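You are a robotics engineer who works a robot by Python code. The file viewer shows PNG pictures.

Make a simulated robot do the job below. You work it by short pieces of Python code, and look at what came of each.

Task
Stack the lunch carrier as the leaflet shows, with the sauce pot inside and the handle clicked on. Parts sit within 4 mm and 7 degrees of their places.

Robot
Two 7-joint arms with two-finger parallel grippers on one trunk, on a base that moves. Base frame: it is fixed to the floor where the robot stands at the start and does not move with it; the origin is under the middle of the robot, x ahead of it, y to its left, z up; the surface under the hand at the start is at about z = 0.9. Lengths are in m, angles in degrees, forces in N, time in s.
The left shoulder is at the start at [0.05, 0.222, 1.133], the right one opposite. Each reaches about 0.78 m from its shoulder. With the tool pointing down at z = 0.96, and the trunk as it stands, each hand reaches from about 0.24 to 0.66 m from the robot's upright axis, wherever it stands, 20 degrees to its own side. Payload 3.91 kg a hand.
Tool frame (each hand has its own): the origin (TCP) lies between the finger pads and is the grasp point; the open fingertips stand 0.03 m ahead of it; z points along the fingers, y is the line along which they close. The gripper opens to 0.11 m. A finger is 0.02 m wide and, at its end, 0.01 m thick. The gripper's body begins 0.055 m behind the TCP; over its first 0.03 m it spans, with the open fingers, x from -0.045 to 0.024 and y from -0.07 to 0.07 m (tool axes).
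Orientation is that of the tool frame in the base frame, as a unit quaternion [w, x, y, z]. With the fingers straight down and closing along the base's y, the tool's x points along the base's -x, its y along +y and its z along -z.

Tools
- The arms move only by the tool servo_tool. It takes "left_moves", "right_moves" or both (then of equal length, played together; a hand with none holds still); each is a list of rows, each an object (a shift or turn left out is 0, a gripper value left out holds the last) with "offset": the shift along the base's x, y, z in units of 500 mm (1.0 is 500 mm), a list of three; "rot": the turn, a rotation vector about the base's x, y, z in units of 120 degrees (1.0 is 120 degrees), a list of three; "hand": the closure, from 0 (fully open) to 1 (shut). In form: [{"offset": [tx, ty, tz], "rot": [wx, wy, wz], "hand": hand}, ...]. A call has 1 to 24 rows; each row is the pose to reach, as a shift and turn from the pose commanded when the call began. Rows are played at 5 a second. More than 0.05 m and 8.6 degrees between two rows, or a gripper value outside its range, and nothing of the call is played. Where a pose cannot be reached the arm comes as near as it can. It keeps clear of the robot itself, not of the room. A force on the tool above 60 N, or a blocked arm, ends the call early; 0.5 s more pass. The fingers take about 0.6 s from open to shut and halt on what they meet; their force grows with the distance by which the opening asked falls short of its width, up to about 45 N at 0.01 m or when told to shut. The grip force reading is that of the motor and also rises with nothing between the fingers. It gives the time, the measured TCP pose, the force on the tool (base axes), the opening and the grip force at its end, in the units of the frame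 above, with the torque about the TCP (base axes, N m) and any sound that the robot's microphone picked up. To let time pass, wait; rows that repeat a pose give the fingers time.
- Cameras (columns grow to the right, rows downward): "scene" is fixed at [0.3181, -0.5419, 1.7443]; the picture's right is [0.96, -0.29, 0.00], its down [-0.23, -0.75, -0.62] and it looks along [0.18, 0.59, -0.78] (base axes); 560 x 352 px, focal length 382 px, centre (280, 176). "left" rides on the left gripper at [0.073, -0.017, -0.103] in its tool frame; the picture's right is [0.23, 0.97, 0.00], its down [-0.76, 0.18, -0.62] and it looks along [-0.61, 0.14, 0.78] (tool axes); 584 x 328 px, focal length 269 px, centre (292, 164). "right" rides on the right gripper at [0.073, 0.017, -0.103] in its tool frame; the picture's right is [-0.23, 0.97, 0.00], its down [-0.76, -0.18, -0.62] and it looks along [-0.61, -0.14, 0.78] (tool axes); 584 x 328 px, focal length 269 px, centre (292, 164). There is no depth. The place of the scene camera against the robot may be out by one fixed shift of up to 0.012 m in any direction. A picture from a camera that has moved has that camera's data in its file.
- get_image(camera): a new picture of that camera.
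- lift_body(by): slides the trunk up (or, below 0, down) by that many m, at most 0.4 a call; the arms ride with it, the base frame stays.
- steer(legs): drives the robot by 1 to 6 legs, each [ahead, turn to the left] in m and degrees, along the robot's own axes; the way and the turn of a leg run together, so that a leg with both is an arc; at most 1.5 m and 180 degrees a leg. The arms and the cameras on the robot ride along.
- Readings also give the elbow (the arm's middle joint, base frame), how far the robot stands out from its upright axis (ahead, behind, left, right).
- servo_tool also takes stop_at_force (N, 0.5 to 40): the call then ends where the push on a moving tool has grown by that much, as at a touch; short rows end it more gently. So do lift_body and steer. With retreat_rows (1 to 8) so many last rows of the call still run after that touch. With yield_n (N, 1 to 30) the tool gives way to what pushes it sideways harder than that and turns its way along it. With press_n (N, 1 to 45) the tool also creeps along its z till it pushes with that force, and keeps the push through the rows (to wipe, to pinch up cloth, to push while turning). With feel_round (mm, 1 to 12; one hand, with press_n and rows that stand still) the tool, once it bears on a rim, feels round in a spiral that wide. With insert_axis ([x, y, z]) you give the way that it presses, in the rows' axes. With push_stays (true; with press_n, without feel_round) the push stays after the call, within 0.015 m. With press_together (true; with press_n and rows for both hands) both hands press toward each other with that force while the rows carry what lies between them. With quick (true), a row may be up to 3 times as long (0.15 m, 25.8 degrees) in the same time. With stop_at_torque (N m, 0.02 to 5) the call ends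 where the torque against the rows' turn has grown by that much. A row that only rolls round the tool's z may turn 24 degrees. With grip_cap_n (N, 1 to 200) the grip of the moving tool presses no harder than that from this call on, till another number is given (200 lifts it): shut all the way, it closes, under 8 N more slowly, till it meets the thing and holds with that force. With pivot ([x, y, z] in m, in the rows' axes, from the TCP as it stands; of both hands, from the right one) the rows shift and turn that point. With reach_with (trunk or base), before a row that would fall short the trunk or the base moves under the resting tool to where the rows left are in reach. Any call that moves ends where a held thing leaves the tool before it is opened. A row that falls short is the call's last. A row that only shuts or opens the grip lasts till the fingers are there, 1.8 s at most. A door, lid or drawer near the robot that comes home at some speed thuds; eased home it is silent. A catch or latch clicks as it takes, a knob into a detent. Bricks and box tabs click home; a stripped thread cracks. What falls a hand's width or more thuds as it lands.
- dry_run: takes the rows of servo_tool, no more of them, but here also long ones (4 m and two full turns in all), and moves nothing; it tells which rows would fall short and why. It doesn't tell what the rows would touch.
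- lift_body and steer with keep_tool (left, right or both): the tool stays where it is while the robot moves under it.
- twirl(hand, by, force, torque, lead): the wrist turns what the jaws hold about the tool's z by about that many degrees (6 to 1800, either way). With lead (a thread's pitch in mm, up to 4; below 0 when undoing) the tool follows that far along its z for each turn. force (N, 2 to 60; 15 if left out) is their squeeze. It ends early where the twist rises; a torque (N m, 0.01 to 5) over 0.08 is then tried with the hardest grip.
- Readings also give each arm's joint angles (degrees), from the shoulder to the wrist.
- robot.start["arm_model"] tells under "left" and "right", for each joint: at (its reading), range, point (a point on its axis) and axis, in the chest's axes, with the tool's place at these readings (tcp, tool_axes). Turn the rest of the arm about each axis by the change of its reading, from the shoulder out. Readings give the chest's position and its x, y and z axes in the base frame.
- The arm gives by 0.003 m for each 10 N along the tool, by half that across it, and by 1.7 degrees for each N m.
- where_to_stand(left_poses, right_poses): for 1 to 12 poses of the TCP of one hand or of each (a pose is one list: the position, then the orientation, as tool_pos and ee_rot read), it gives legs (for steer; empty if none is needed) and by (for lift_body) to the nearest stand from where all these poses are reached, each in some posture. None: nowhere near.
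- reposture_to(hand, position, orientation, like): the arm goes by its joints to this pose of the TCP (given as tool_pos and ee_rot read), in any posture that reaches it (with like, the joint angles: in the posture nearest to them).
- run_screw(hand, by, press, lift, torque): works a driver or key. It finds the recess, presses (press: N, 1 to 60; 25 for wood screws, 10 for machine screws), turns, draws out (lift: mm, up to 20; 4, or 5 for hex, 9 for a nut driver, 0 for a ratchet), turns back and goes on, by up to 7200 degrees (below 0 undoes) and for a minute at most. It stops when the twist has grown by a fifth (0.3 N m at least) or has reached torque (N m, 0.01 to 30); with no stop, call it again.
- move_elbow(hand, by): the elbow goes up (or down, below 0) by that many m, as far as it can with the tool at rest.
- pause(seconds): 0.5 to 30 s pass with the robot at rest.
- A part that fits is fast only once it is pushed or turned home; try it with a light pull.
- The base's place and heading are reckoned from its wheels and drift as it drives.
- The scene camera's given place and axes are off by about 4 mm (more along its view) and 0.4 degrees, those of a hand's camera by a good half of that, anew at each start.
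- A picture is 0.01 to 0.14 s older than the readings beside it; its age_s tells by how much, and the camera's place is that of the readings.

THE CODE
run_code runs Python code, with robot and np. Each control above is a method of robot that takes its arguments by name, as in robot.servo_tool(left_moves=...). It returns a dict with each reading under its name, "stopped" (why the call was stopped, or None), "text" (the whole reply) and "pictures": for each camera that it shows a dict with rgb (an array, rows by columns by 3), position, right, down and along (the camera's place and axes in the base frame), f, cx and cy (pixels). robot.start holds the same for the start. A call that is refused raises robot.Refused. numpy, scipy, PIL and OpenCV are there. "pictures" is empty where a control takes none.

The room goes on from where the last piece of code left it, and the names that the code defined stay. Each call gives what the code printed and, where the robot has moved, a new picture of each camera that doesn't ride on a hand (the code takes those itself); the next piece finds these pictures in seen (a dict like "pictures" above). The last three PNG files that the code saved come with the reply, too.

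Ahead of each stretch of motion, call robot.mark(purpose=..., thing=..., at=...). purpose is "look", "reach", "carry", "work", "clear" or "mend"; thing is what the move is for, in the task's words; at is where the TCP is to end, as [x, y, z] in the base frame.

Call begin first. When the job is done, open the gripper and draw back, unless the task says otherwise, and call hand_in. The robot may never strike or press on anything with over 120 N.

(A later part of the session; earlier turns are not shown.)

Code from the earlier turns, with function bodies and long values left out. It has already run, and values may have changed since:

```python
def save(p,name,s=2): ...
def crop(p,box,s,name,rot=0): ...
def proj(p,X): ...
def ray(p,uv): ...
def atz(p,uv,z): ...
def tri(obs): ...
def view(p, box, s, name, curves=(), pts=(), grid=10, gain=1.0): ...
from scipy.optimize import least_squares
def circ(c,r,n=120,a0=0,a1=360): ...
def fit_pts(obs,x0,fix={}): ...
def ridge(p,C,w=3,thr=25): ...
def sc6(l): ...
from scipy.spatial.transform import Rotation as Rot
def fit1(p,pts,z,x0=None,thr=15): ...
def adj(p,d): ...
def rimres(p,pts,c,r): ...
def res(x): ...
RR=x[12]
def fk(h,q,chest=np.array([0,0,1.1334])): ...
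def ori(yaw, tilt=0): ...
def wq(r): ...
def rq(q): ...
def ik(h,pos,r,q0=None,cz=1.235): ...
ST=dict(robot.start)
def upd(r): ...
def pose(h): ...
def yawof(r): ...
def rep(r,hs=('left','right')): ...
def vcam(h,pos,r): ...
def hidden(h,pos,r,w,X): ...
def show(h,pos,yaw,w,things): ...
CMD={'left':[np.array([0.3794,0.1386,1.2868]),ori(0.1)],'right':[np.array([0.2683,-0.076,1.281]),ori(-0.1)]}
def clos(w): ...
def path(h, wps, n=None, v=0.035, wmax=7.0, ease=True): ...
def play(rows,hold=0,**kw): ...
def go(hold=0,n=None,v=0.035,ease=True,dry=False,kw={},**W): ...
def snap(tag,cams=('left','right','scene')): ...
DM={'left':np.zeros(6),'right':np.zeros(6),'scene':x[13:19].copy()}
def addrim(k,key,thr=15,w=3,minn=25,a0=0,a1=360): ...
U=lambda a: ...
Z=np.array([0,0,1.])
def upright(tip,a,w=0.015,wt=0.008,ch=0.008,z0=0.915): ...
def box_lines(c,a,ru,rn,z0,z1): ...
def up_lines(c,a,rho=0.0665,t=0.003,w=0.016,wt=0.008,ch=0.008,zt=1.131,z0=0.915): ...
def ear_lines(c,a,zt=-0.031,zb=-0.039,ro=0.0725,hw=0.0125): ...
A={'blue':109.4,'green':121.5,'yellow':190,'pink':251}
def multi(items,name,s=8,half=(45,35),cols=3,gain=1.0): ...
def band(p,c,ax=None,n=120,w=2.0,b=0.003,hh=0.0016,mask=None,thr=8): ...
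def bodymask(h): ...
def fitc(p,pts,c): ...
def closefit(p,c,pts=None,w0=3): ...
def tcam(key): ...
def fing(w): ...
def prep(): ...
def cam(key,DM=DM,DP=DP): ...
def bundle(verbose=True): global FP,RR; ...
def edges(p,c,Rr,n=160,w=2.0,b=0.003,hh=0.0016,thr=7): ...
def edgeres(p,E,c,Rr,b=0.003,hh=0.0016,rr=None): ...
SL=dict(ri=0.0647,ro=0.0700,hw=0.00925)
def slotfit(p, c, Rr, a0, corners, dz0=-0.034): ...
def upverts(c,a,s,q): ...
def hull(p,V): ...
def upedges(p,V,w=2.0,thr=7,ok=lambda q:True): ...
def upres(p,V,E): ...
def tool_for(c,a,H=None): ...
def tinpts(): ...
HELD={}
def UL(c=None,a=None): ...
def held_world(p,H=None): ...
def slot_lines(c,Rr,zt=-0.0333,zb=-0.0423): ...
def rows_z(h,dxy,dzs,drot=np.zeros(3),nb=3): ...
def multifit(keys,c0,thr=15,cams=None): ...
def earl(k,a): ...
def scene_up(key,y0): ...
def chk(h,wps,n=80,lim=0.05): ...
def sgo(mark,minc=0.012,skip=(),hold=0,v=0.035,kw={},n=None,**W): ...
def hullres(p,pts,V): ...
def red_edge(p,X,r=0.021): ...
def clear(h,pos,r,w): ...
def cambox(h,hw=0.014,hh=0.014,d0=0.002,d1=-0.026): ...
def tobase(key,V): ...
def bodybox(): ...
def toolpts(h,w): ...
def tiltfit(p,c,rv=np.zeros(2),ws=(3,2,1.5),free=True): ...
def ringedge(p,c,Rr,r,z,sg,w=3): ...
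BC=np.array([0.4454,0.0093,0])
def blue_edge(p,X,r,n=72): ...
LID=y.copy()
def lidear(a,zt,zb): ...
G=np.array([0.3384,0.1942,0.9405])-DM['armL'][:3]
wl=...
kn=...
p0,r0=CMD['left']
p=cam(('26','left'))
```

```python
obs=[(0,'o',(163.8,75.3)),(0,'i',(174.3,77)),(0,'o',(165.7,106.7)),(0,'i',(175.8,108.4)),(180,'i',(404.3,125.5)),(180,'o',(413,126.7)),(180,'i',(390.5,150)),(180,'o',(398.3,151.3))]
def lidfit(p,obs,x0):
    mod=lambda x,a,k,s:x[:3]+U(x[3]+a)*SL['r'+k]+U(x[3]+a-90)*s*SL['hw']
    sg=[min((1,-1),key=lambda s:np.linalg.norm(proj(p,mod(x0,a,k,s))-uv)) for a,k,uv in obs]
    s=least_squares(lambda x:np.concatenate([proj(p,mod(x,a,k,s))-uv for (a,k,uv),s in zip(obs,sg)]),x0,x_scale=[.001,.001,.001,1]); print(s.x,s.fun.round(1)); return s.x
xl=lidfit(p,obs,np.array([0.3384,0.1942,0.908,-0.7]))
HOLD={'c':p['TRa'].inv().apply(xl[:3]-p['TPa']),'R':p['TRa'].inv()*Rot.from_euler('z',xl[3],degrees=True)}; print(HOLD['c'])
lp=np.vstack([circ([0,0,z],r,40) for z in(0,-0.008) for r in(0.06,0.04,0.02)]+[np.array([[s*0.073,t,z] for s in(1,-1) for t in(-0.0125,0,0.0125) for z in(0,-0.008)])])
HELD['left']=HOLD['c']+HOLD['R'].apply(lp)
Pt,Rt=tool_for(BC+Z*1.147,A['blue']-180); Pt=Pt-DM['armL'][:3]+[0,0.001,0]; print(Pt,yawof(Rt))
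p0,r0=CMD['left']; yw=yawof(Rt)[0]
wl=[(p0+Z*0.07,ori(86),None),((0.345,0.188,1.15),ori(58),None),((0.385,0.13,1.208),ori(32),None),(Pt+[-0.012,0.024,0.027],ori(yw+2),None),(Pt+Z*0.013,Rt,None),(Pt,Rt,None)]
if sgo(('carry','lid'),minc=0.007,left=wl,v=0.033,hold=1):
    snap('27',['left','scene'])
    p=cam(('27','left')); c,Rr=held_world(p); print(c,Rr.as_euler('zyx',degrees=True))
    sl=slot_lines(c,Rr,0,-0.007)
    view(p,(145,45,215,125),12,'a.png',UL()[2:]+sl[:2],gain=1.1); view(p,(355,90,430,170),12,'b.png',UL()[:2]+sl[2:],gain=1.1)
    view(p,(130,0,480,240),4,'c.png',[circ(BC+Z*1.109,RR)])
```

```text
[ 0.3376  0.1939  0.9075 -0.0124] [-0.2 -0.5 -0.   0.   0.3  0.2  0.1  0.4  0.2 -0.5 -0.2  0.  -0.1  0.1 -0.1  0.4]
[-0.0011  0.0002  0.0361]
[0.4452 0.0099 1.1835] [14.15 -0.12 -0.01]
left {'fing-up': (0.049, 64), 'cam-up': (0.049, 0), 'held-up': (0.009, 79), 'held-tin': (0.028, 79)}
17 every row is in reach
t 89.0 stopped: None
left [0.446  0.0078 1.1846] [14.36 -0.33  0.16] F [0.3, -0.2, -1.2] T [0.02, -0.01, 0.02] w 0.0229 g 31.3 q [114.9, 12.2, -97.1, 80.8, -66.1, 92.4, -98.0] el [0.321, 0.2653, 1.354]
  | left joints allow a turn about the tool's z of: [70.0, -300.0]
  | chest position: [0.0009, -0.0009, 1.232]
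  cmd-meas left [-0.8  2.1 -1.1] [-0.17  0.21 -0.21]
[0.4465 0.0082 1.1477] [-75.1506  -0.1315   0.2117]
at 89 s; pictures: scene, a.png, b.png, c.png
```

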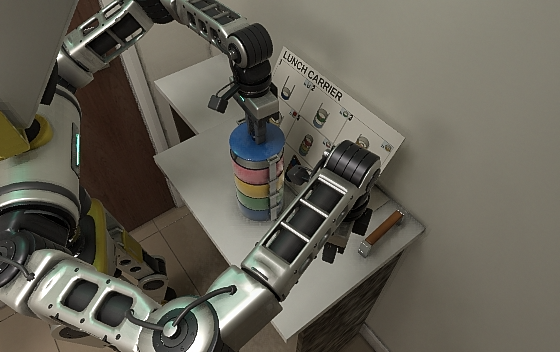

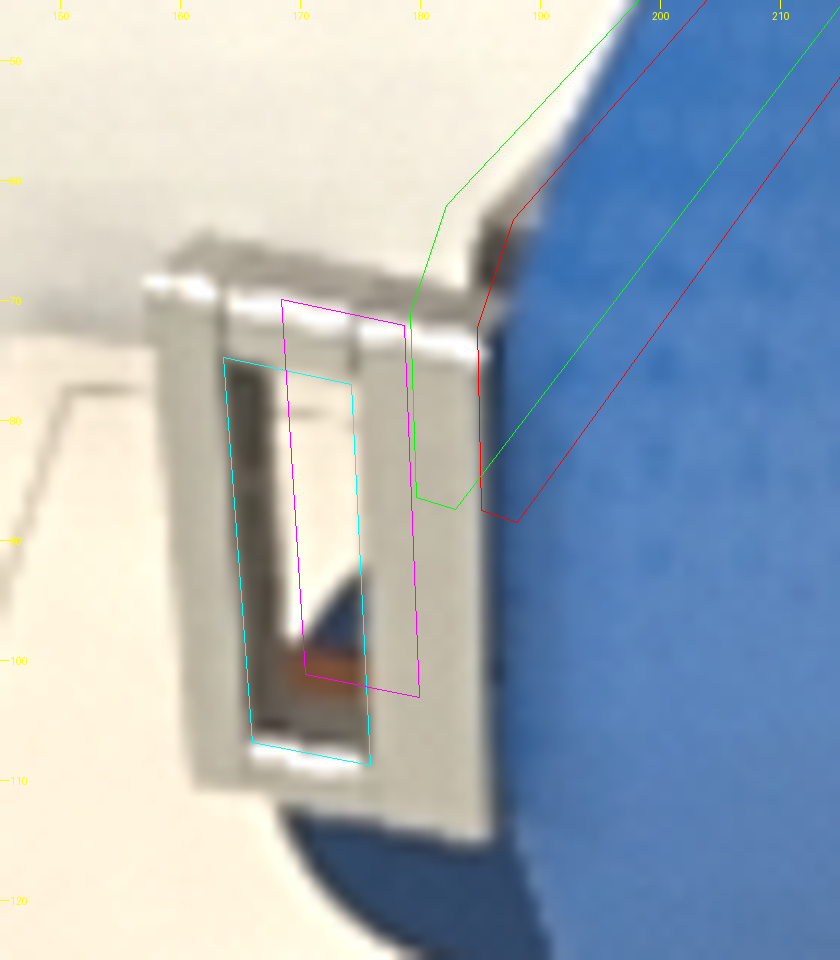

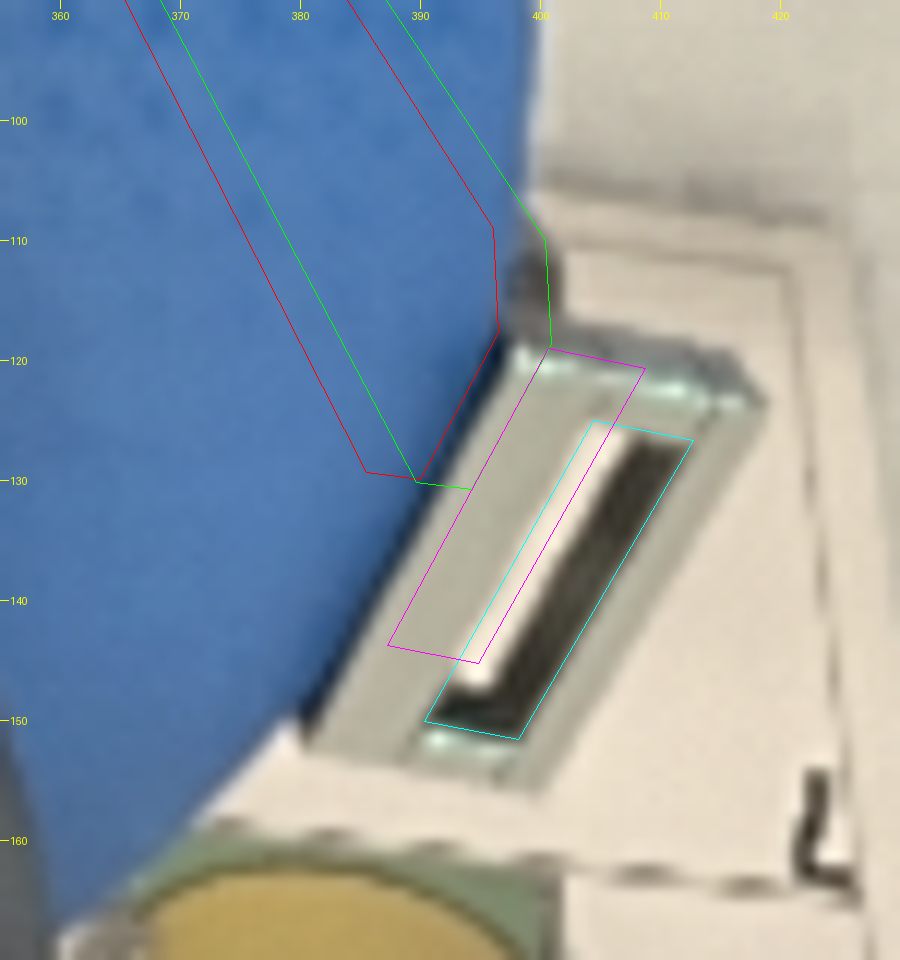

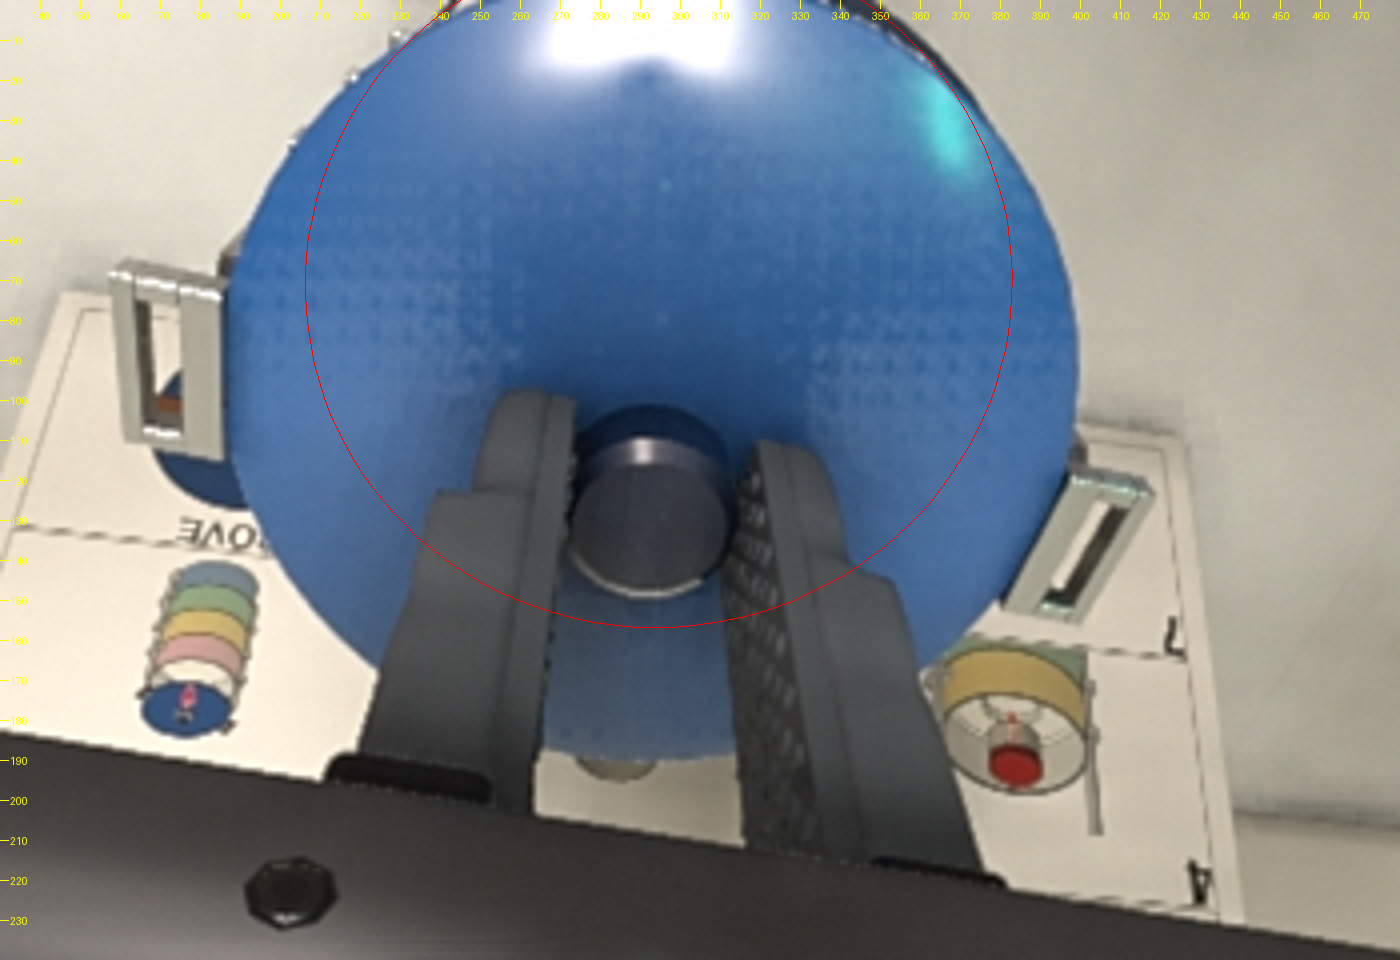

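```python
d=0.0022*U(A['blue'])-0.0005*U(A['blue']-90)
robot.mark(purpose='carry',thing='lid',at=[0.445,0.0105,1.151])
dzs=[0.001,0.0025,0.0045,0.0065,0.0085,0.0105,0.0125,0.015,0.018,0.021,0.024,0.0265,0.0285,0.030,0.0315,0.033,0.0345,0.036,0.0375,0.039,0.0405]
r=play({'left':rows_z('left',d[:2],dzs)},stop_at_force=3)
snap('28')
p=cam(('28','left')); c,Rr=held_world(p); print(c,Rr.as_euler('zyx',degrees=True))
sl=slot_lines(c,Rr,0,-0.007)
view(p,(130,0,480,240),4,'a.png',UL())
view(cam(('28','scene')),(220,110,305,225),10,'c.png',gain=1.3)
```

```text
t 93.0 stopped: stopped in row 17 (left hand): the force on the tool changed by as much as was asked; the commanded pose now lies on the row's line, as far along as the tool got
left [0.4443 0.0101 1.152 ] [14.25 -0.13 -0.1 ] F [0.2, -0.9, -0.1] T [0.06, -0.06, -0.05] w 0.0229 g 31.6 q [112.1, 13.8, -98.5, 84.8, -68.5, 88.9, -96.5] el [0.3233, 0.2745, 1.3397]
  | left joints allow a turn about the tool's z of: [80.0, -300.0]
  | chest position: [0.0008, -0.0009, 1.232]
  | stopped in row 17 (left hand): the force on the tool changed by as much as was asked; the commanded pose now lies on the row's line, as far along as the tool got
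  cmd-meas left [0. 0. 0.] [0. 0. 0.]
[0.4441 0.0108 1.1162] [-75.2918  -0.0673  -0.0974]
at 93 s; pictures: scene, a.png, c.png
```

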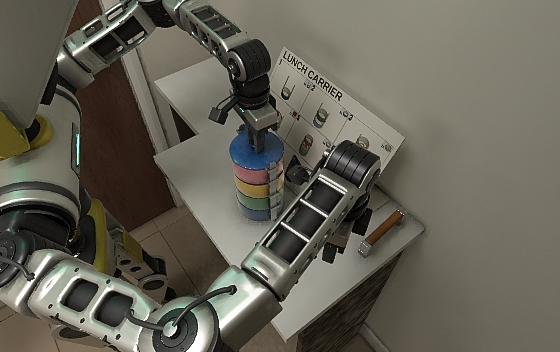

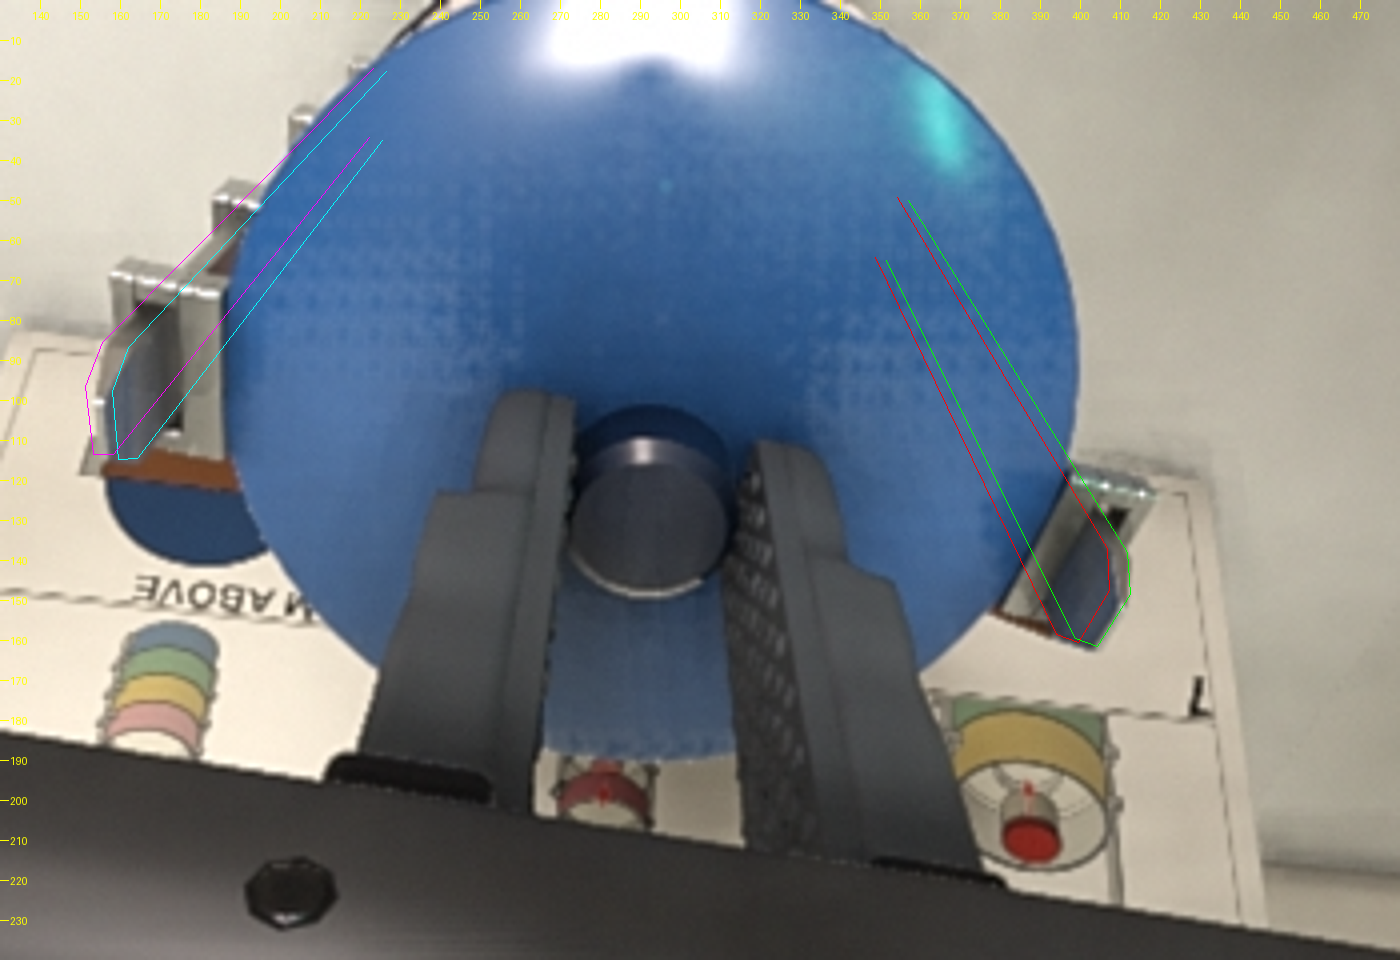

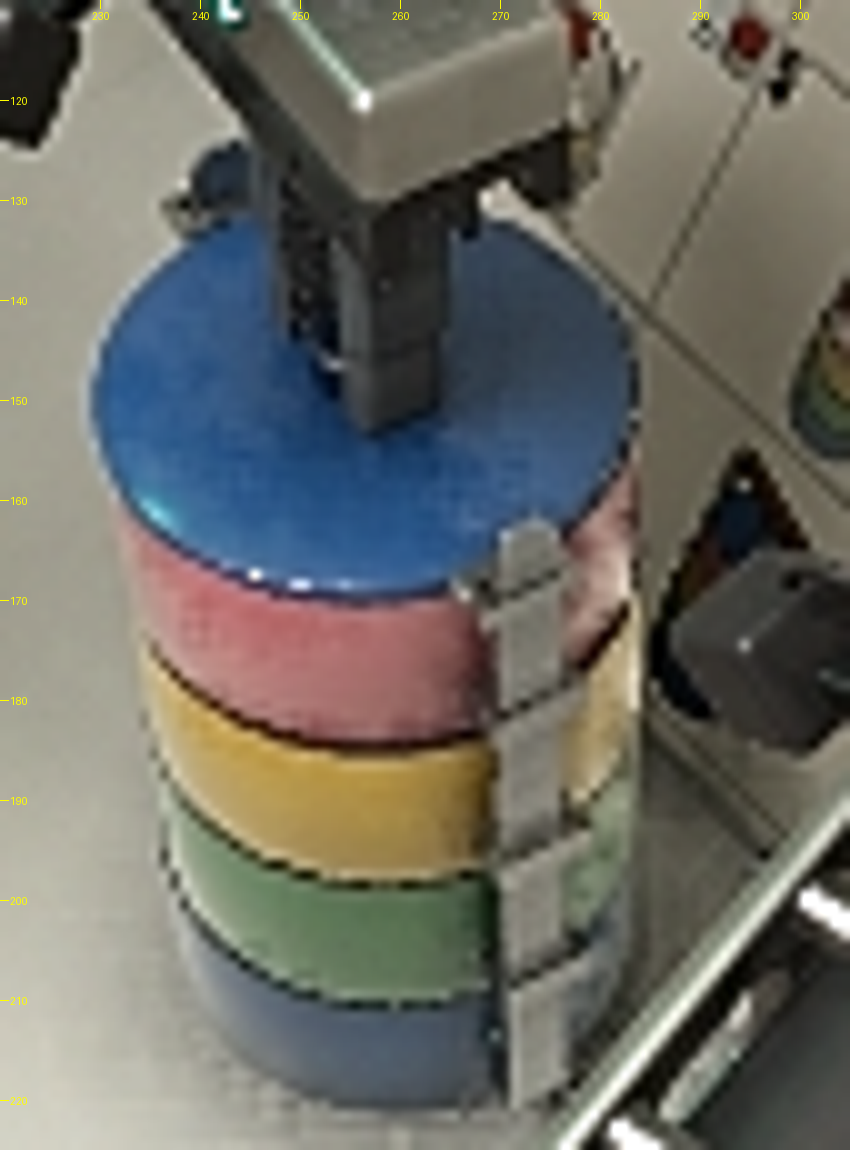

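```python
view(cam(('20','right')),(380,30,535,110),10,'a.png',gain=1.2)
view(cam(('8','right')),(395,0,584,75),8,'b.png',gain=1.2)
view(cam(('24','left')),(185,5,265,75),14,'c.png',gain=1.2)
```

```text
at 93 s; pictures: a.png, b.png, c.png
```

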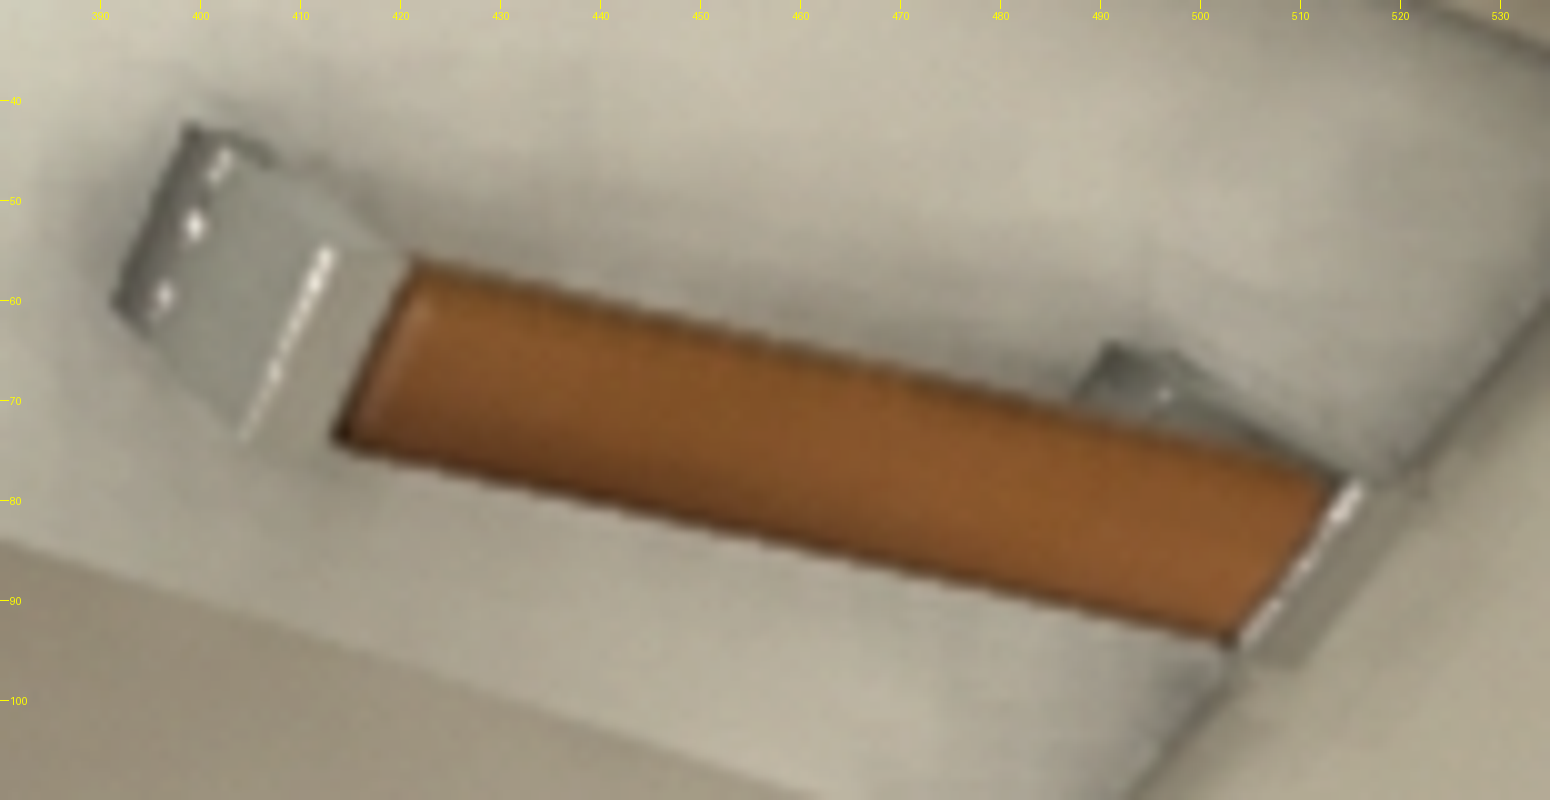

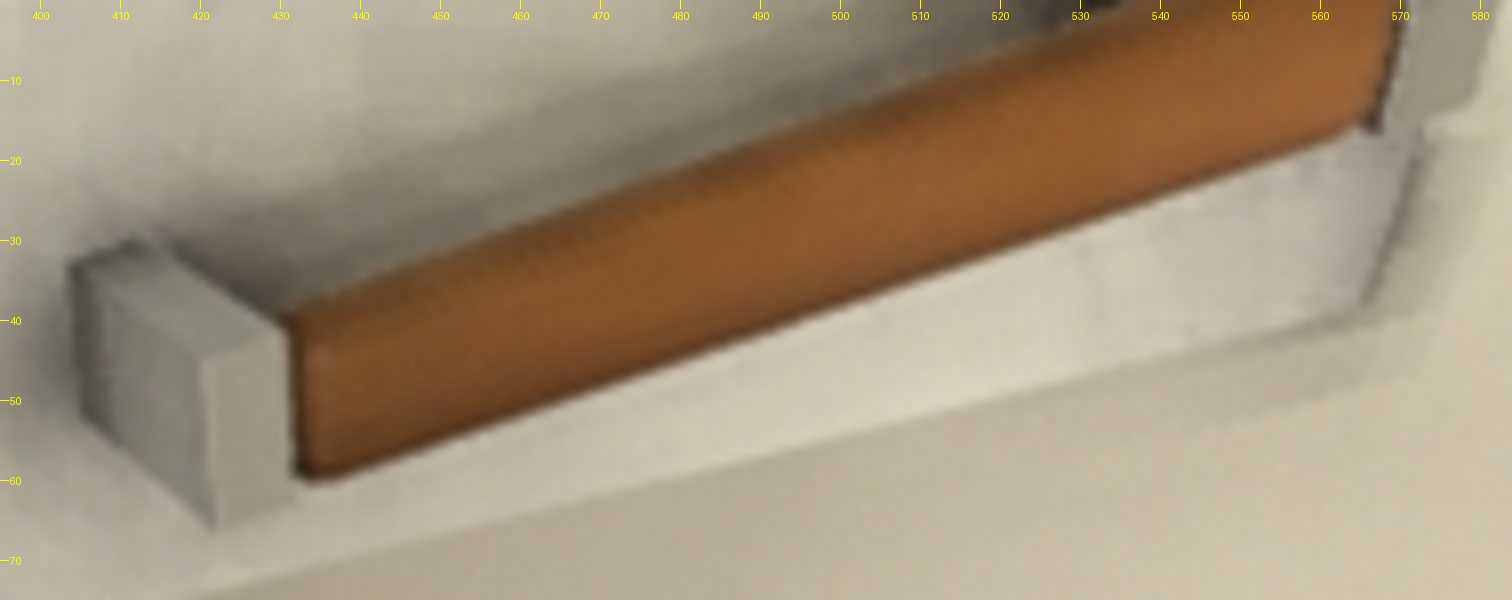

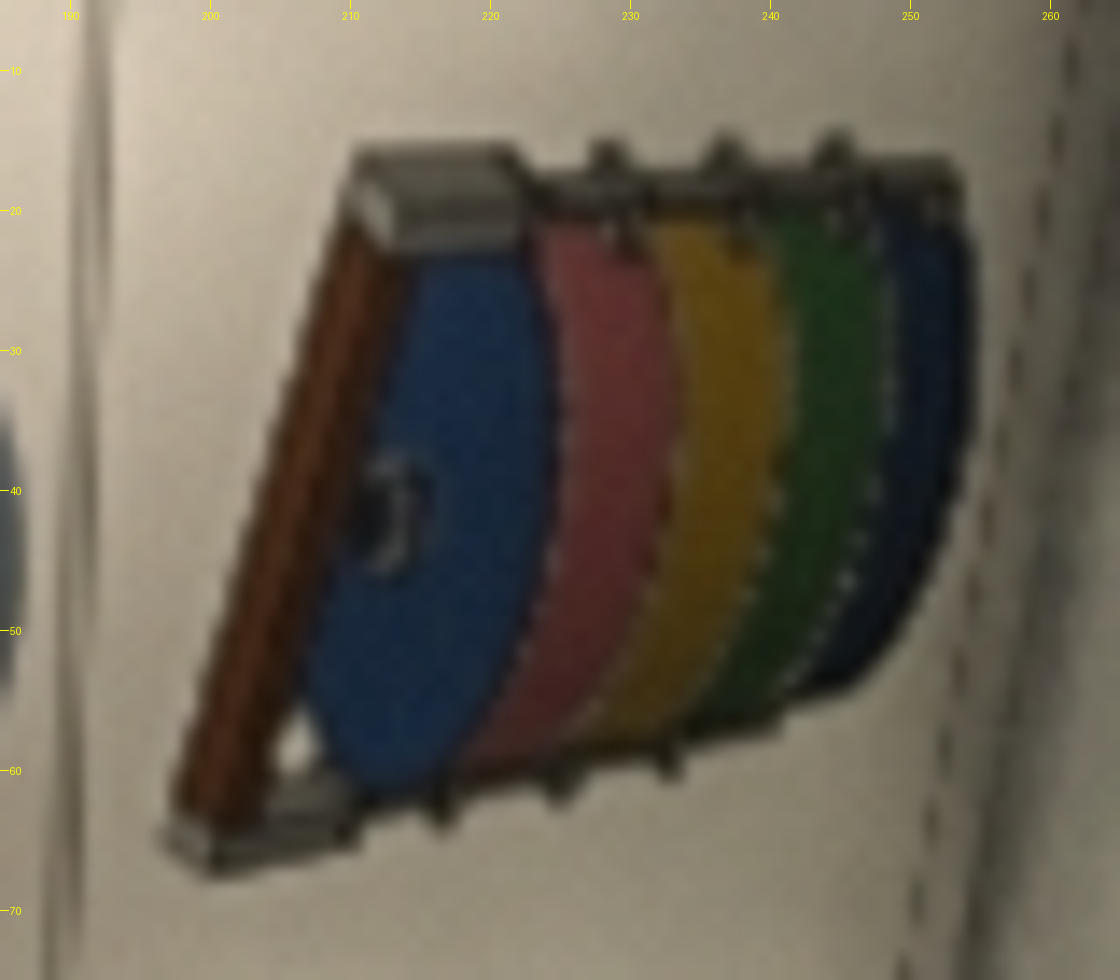

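```python
def hpt(y,s,k,side,top):  # y: cx,cy,ang,ztop,Lo,Li,hw,zbot
    return np.array([y[0],y[1],y[3] if top else y[7]])+U(y[2])*s*(y[4] if k=='o' else y[5])+U(y[2]+90)*side*y[6]
HO=[(('20','right'),-1,'o',1,1,(413,54.5)),(('20','right'),-1,'o',-1,1,(404,74.5)),(('20','right'),-1,'i',1,1,(421,56.5)),(('20','right'),-1,'o',1,0,(398.5,42)),(('20','right'),-1,'o',-1,0,(391,60)),
(('20','right'),1,'i',1,1,(516,78)),(('20','right'),1,'i',-1,1,(503.5,95.5)),(('20','right'),1,'o',1,1,(521.5,79.5)),(('20','right'),1,'o',-1,1,(510,97)),(('20','right'),1,'i',1,0,(490.5,64)),
(('8','right'),-1,'o',1,1,(420,45)),(('8','right'),-1,'o',-1,1,(422,66)),(('8','right'),-1,'i',1,1,(430.5,41.5)),(('8','right'),-1,'i',-1,1,(432,62)),(('8','right'),-1,'o',1,0,(403.5,33)),(('8','right'),-1,'o',-1,0,(405.5,52)),(('8','right'),-1,'i',1,0,(412.5,30)),(('8','right'),1,'o',-1,1,(579,13)),
(('0','scene'),-1,'o',1,1,(361,242)),(('0','scene'),-1,'o',-1,1,(369,248)),(('0','scene'),-1,'o',-1,0,(365,257.8)),(('0','scene'),1,'i',1,1,(396.5,209)),(('0','scene'),1,'i',-1,1,(404,215))]
cs={k:cam(k) for k in {o[0] for o in HO}}
s=least_squares(lambda y:np.concatenate([proj(cs[k],hpt(y,*o))-uv for k,*o,uv in HO]),[0.70,-0.178,25,0.945,0.073,0.062,0.012,0.902],x_scale=[.001,.001,1]+[.001]*5); HY=s.x; print(HY,s.fun.round(1))
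def hlines(y):
    o=[]
    for s in(1,-1):
        for top in(1,0): o.append(np.array([hpt(y,s,k,sd,top) for k,sd in[('o',1),('o',-1),('i',-1),('i',1),('o',1)]]))
    return o
multi([(k,np.r_[HY[:2],0.93],hlines(HY)) for k in[('20','right'),('8','right'),('17','right'),('2','right')]],'a.png',s=4,half=(100,60),cols=2,gain=1.2)
G=np.r_[HY[:2],HY[3]-0.002]
print(G@U(109.5),G@U(19.5))
for w in(0.04,0.05): print({k:round(float(v),3) for k,v in clear('right',G,ori(HY[2]),w).items() if v<0.08})
for d in(0.08,0.10,0.12,0.14):
    print(d,ik('right',G-[d,0,0],ori(HY[2]),q0=[91,31,-111,79,-84,70,-150]),ik('right',np.r_[BC[:2],1.19]-[d,0,0],ori(-75),q0=[110,25,-90,110,-70,95,-20]))
```

```text
[ 0.7028 -0.1792 24.8057  0.949   0.072   0.0621  0.0111  0.8975] [ 0.2 -0.4  0.2 -1.3  0.2 -0.5  0.3  0.1  0.4 -0.5 -0.1 -0.  -0.3 -0.4  1.5  0.2  0.1 -0.4  0.3 -0.1  0.6  0.5 -0.   0.2  0.3  0.4 -0.3  0.9  0.1  0.3 -0.
 -0.1 -0.1  0.1 -0.5  0.3  0.6  0.4  0.   0.8  0.1  1.1  0.3  1.   0.2  0.6]
-0.40347470012074543 0.6026778297698954
{'body-leaf': 0.0, 'body-wall': 0.056, 'fing-leaf': 0.023, 'cam-leaf': 0.069}
{'body-leaf': 0.0, 'body-wall': 0.056, 'fing-leaf': 0.018, 'cam-leaf': 0.069}
0.08 (array([  84.,   17., -100.,   45.,  -90.,   74., -171.]), np.float64(14.9), array([ 0.339, -0.288,  1.2  ])) (array([112.,  14., -87.,  97., -68.,  95., -20.]), np.float64(0.0), array([ 0.322, -0.274,  1.346]))
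0.1 (array([  83.,   19.,  -99.,   50.,  -90.,   76., -171.]), np.float64(8.2), array([ 0.336, -0.301,  1.199])) (array([113.,  14., -86., 101., -66.,  94., -16.]), np.float64(0.0), array([ 0.32 , -0.277,  1.35 ]))
0.12 (array([  83.,   22.,  -98.,   54.,  -90.,   77., -171.]), np.float64(2.2), array([ 0.331, -0.314,  1.198])) (array([114.,  15., -86., 105., -65.,  94., -13.]), np.float64(0.0), array([ 0.318, -0.278,  1.353]))
0.14 (array([  89.,   24., -109.,   61.,  -82.,   72., -168.]), np.float64(0.0), array([ 0.329, -0.326,  1.222])) (array([114.,  15., -85., 109., -64.,  93.,  -9.]), np.float64(0.0), array([ 0.316, -0.278,  1.358]))
at 93 s; pictures: a.png
```

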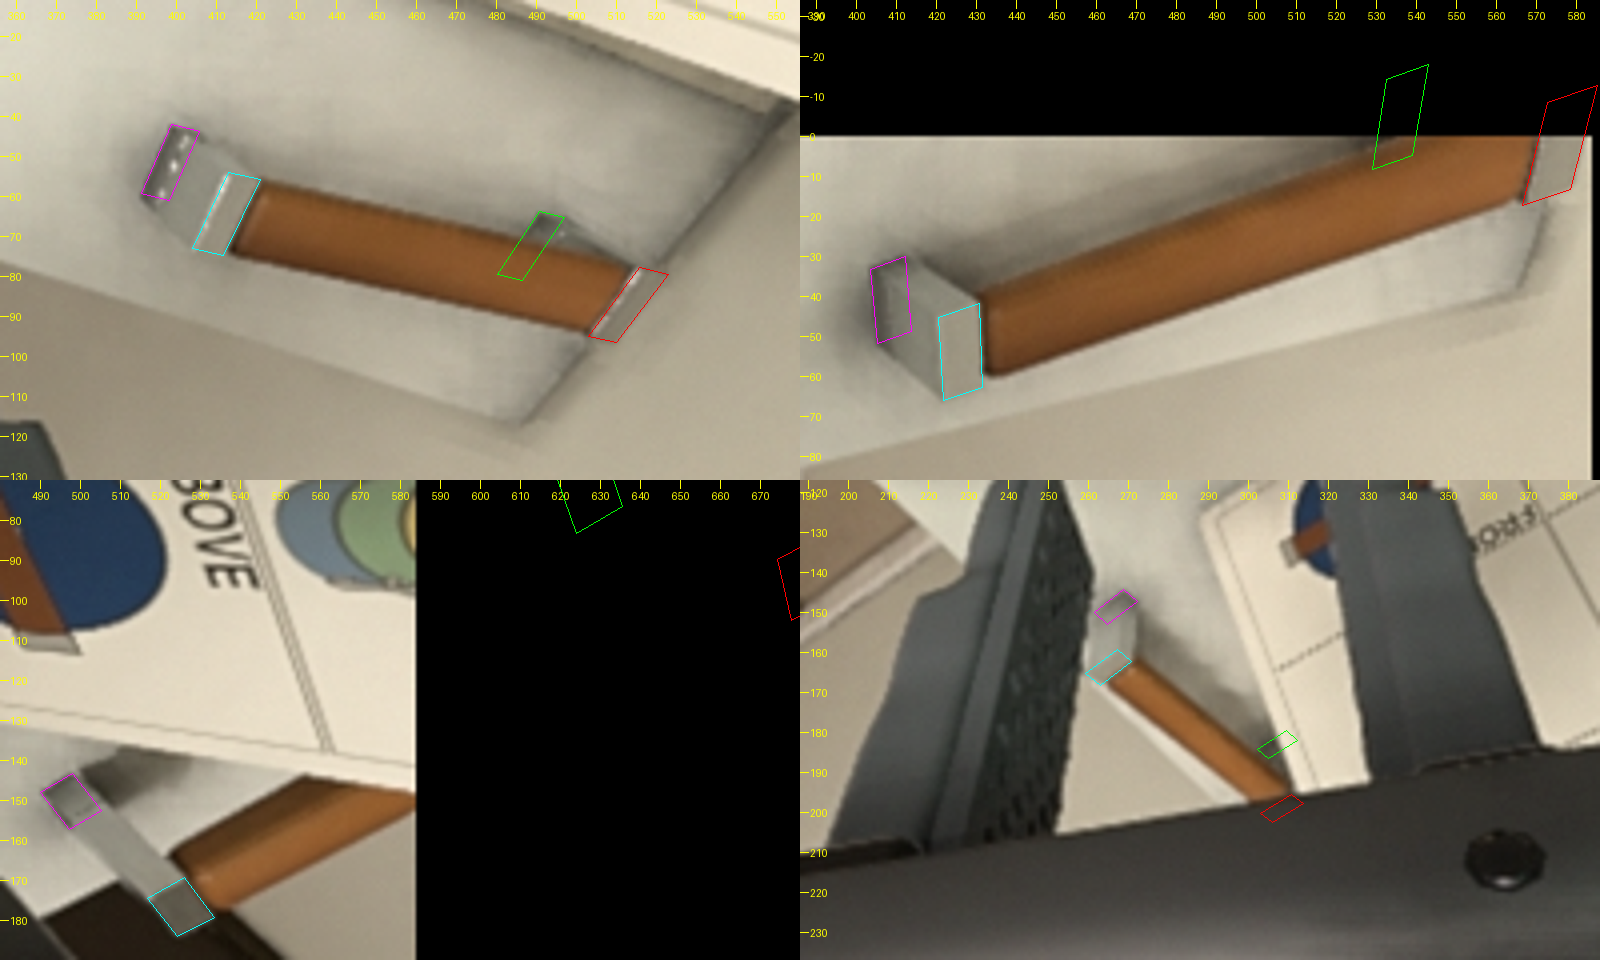

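```python
edge=[np.array([[0.4031,-0.3392,0.9],[0.4031,-0.3392,0.9]+U(109.5)*0.63])]
view(cam(('20','scene')),(0,100,260,352),6,'a.png',edge,gain=1.4,grid=20)
view(cam(('17','right')),(0,0,200,328),4,'b.png',edge,gain=1.6,grid=20)
view(cam(('23','left')),(420,0,584,328),4,'c.png',edge,gain=1.6,grid=20)
print(ST['stands out'],ST['robot x, y, heading'],ST['trunk travel left (down, up)'])
G=np.r_[HY[:2],0.957]
print(robot.where_to_stand(right_poses=[G.tolist()+wq(ori(24.8))])['text'])
print(robot.where_to_stand(right_poses=[G.tolist()+wq(ori(24.8,25))])['text'])
```

```text
[0.565, 0.293, 0.336, 0.481] [0.0033, -0.0015, 0.0] [-0.474, 0.008]
legs: [[0.0, -26.6], [0.1677, 0.0], [0.0, 41.6]]
by: 0.0
legs: [[0.075, 0.0], [0.0, 15.0]]
by: 0.0
at 93 s; pictures: scene, a.png, b.png, c.png
```

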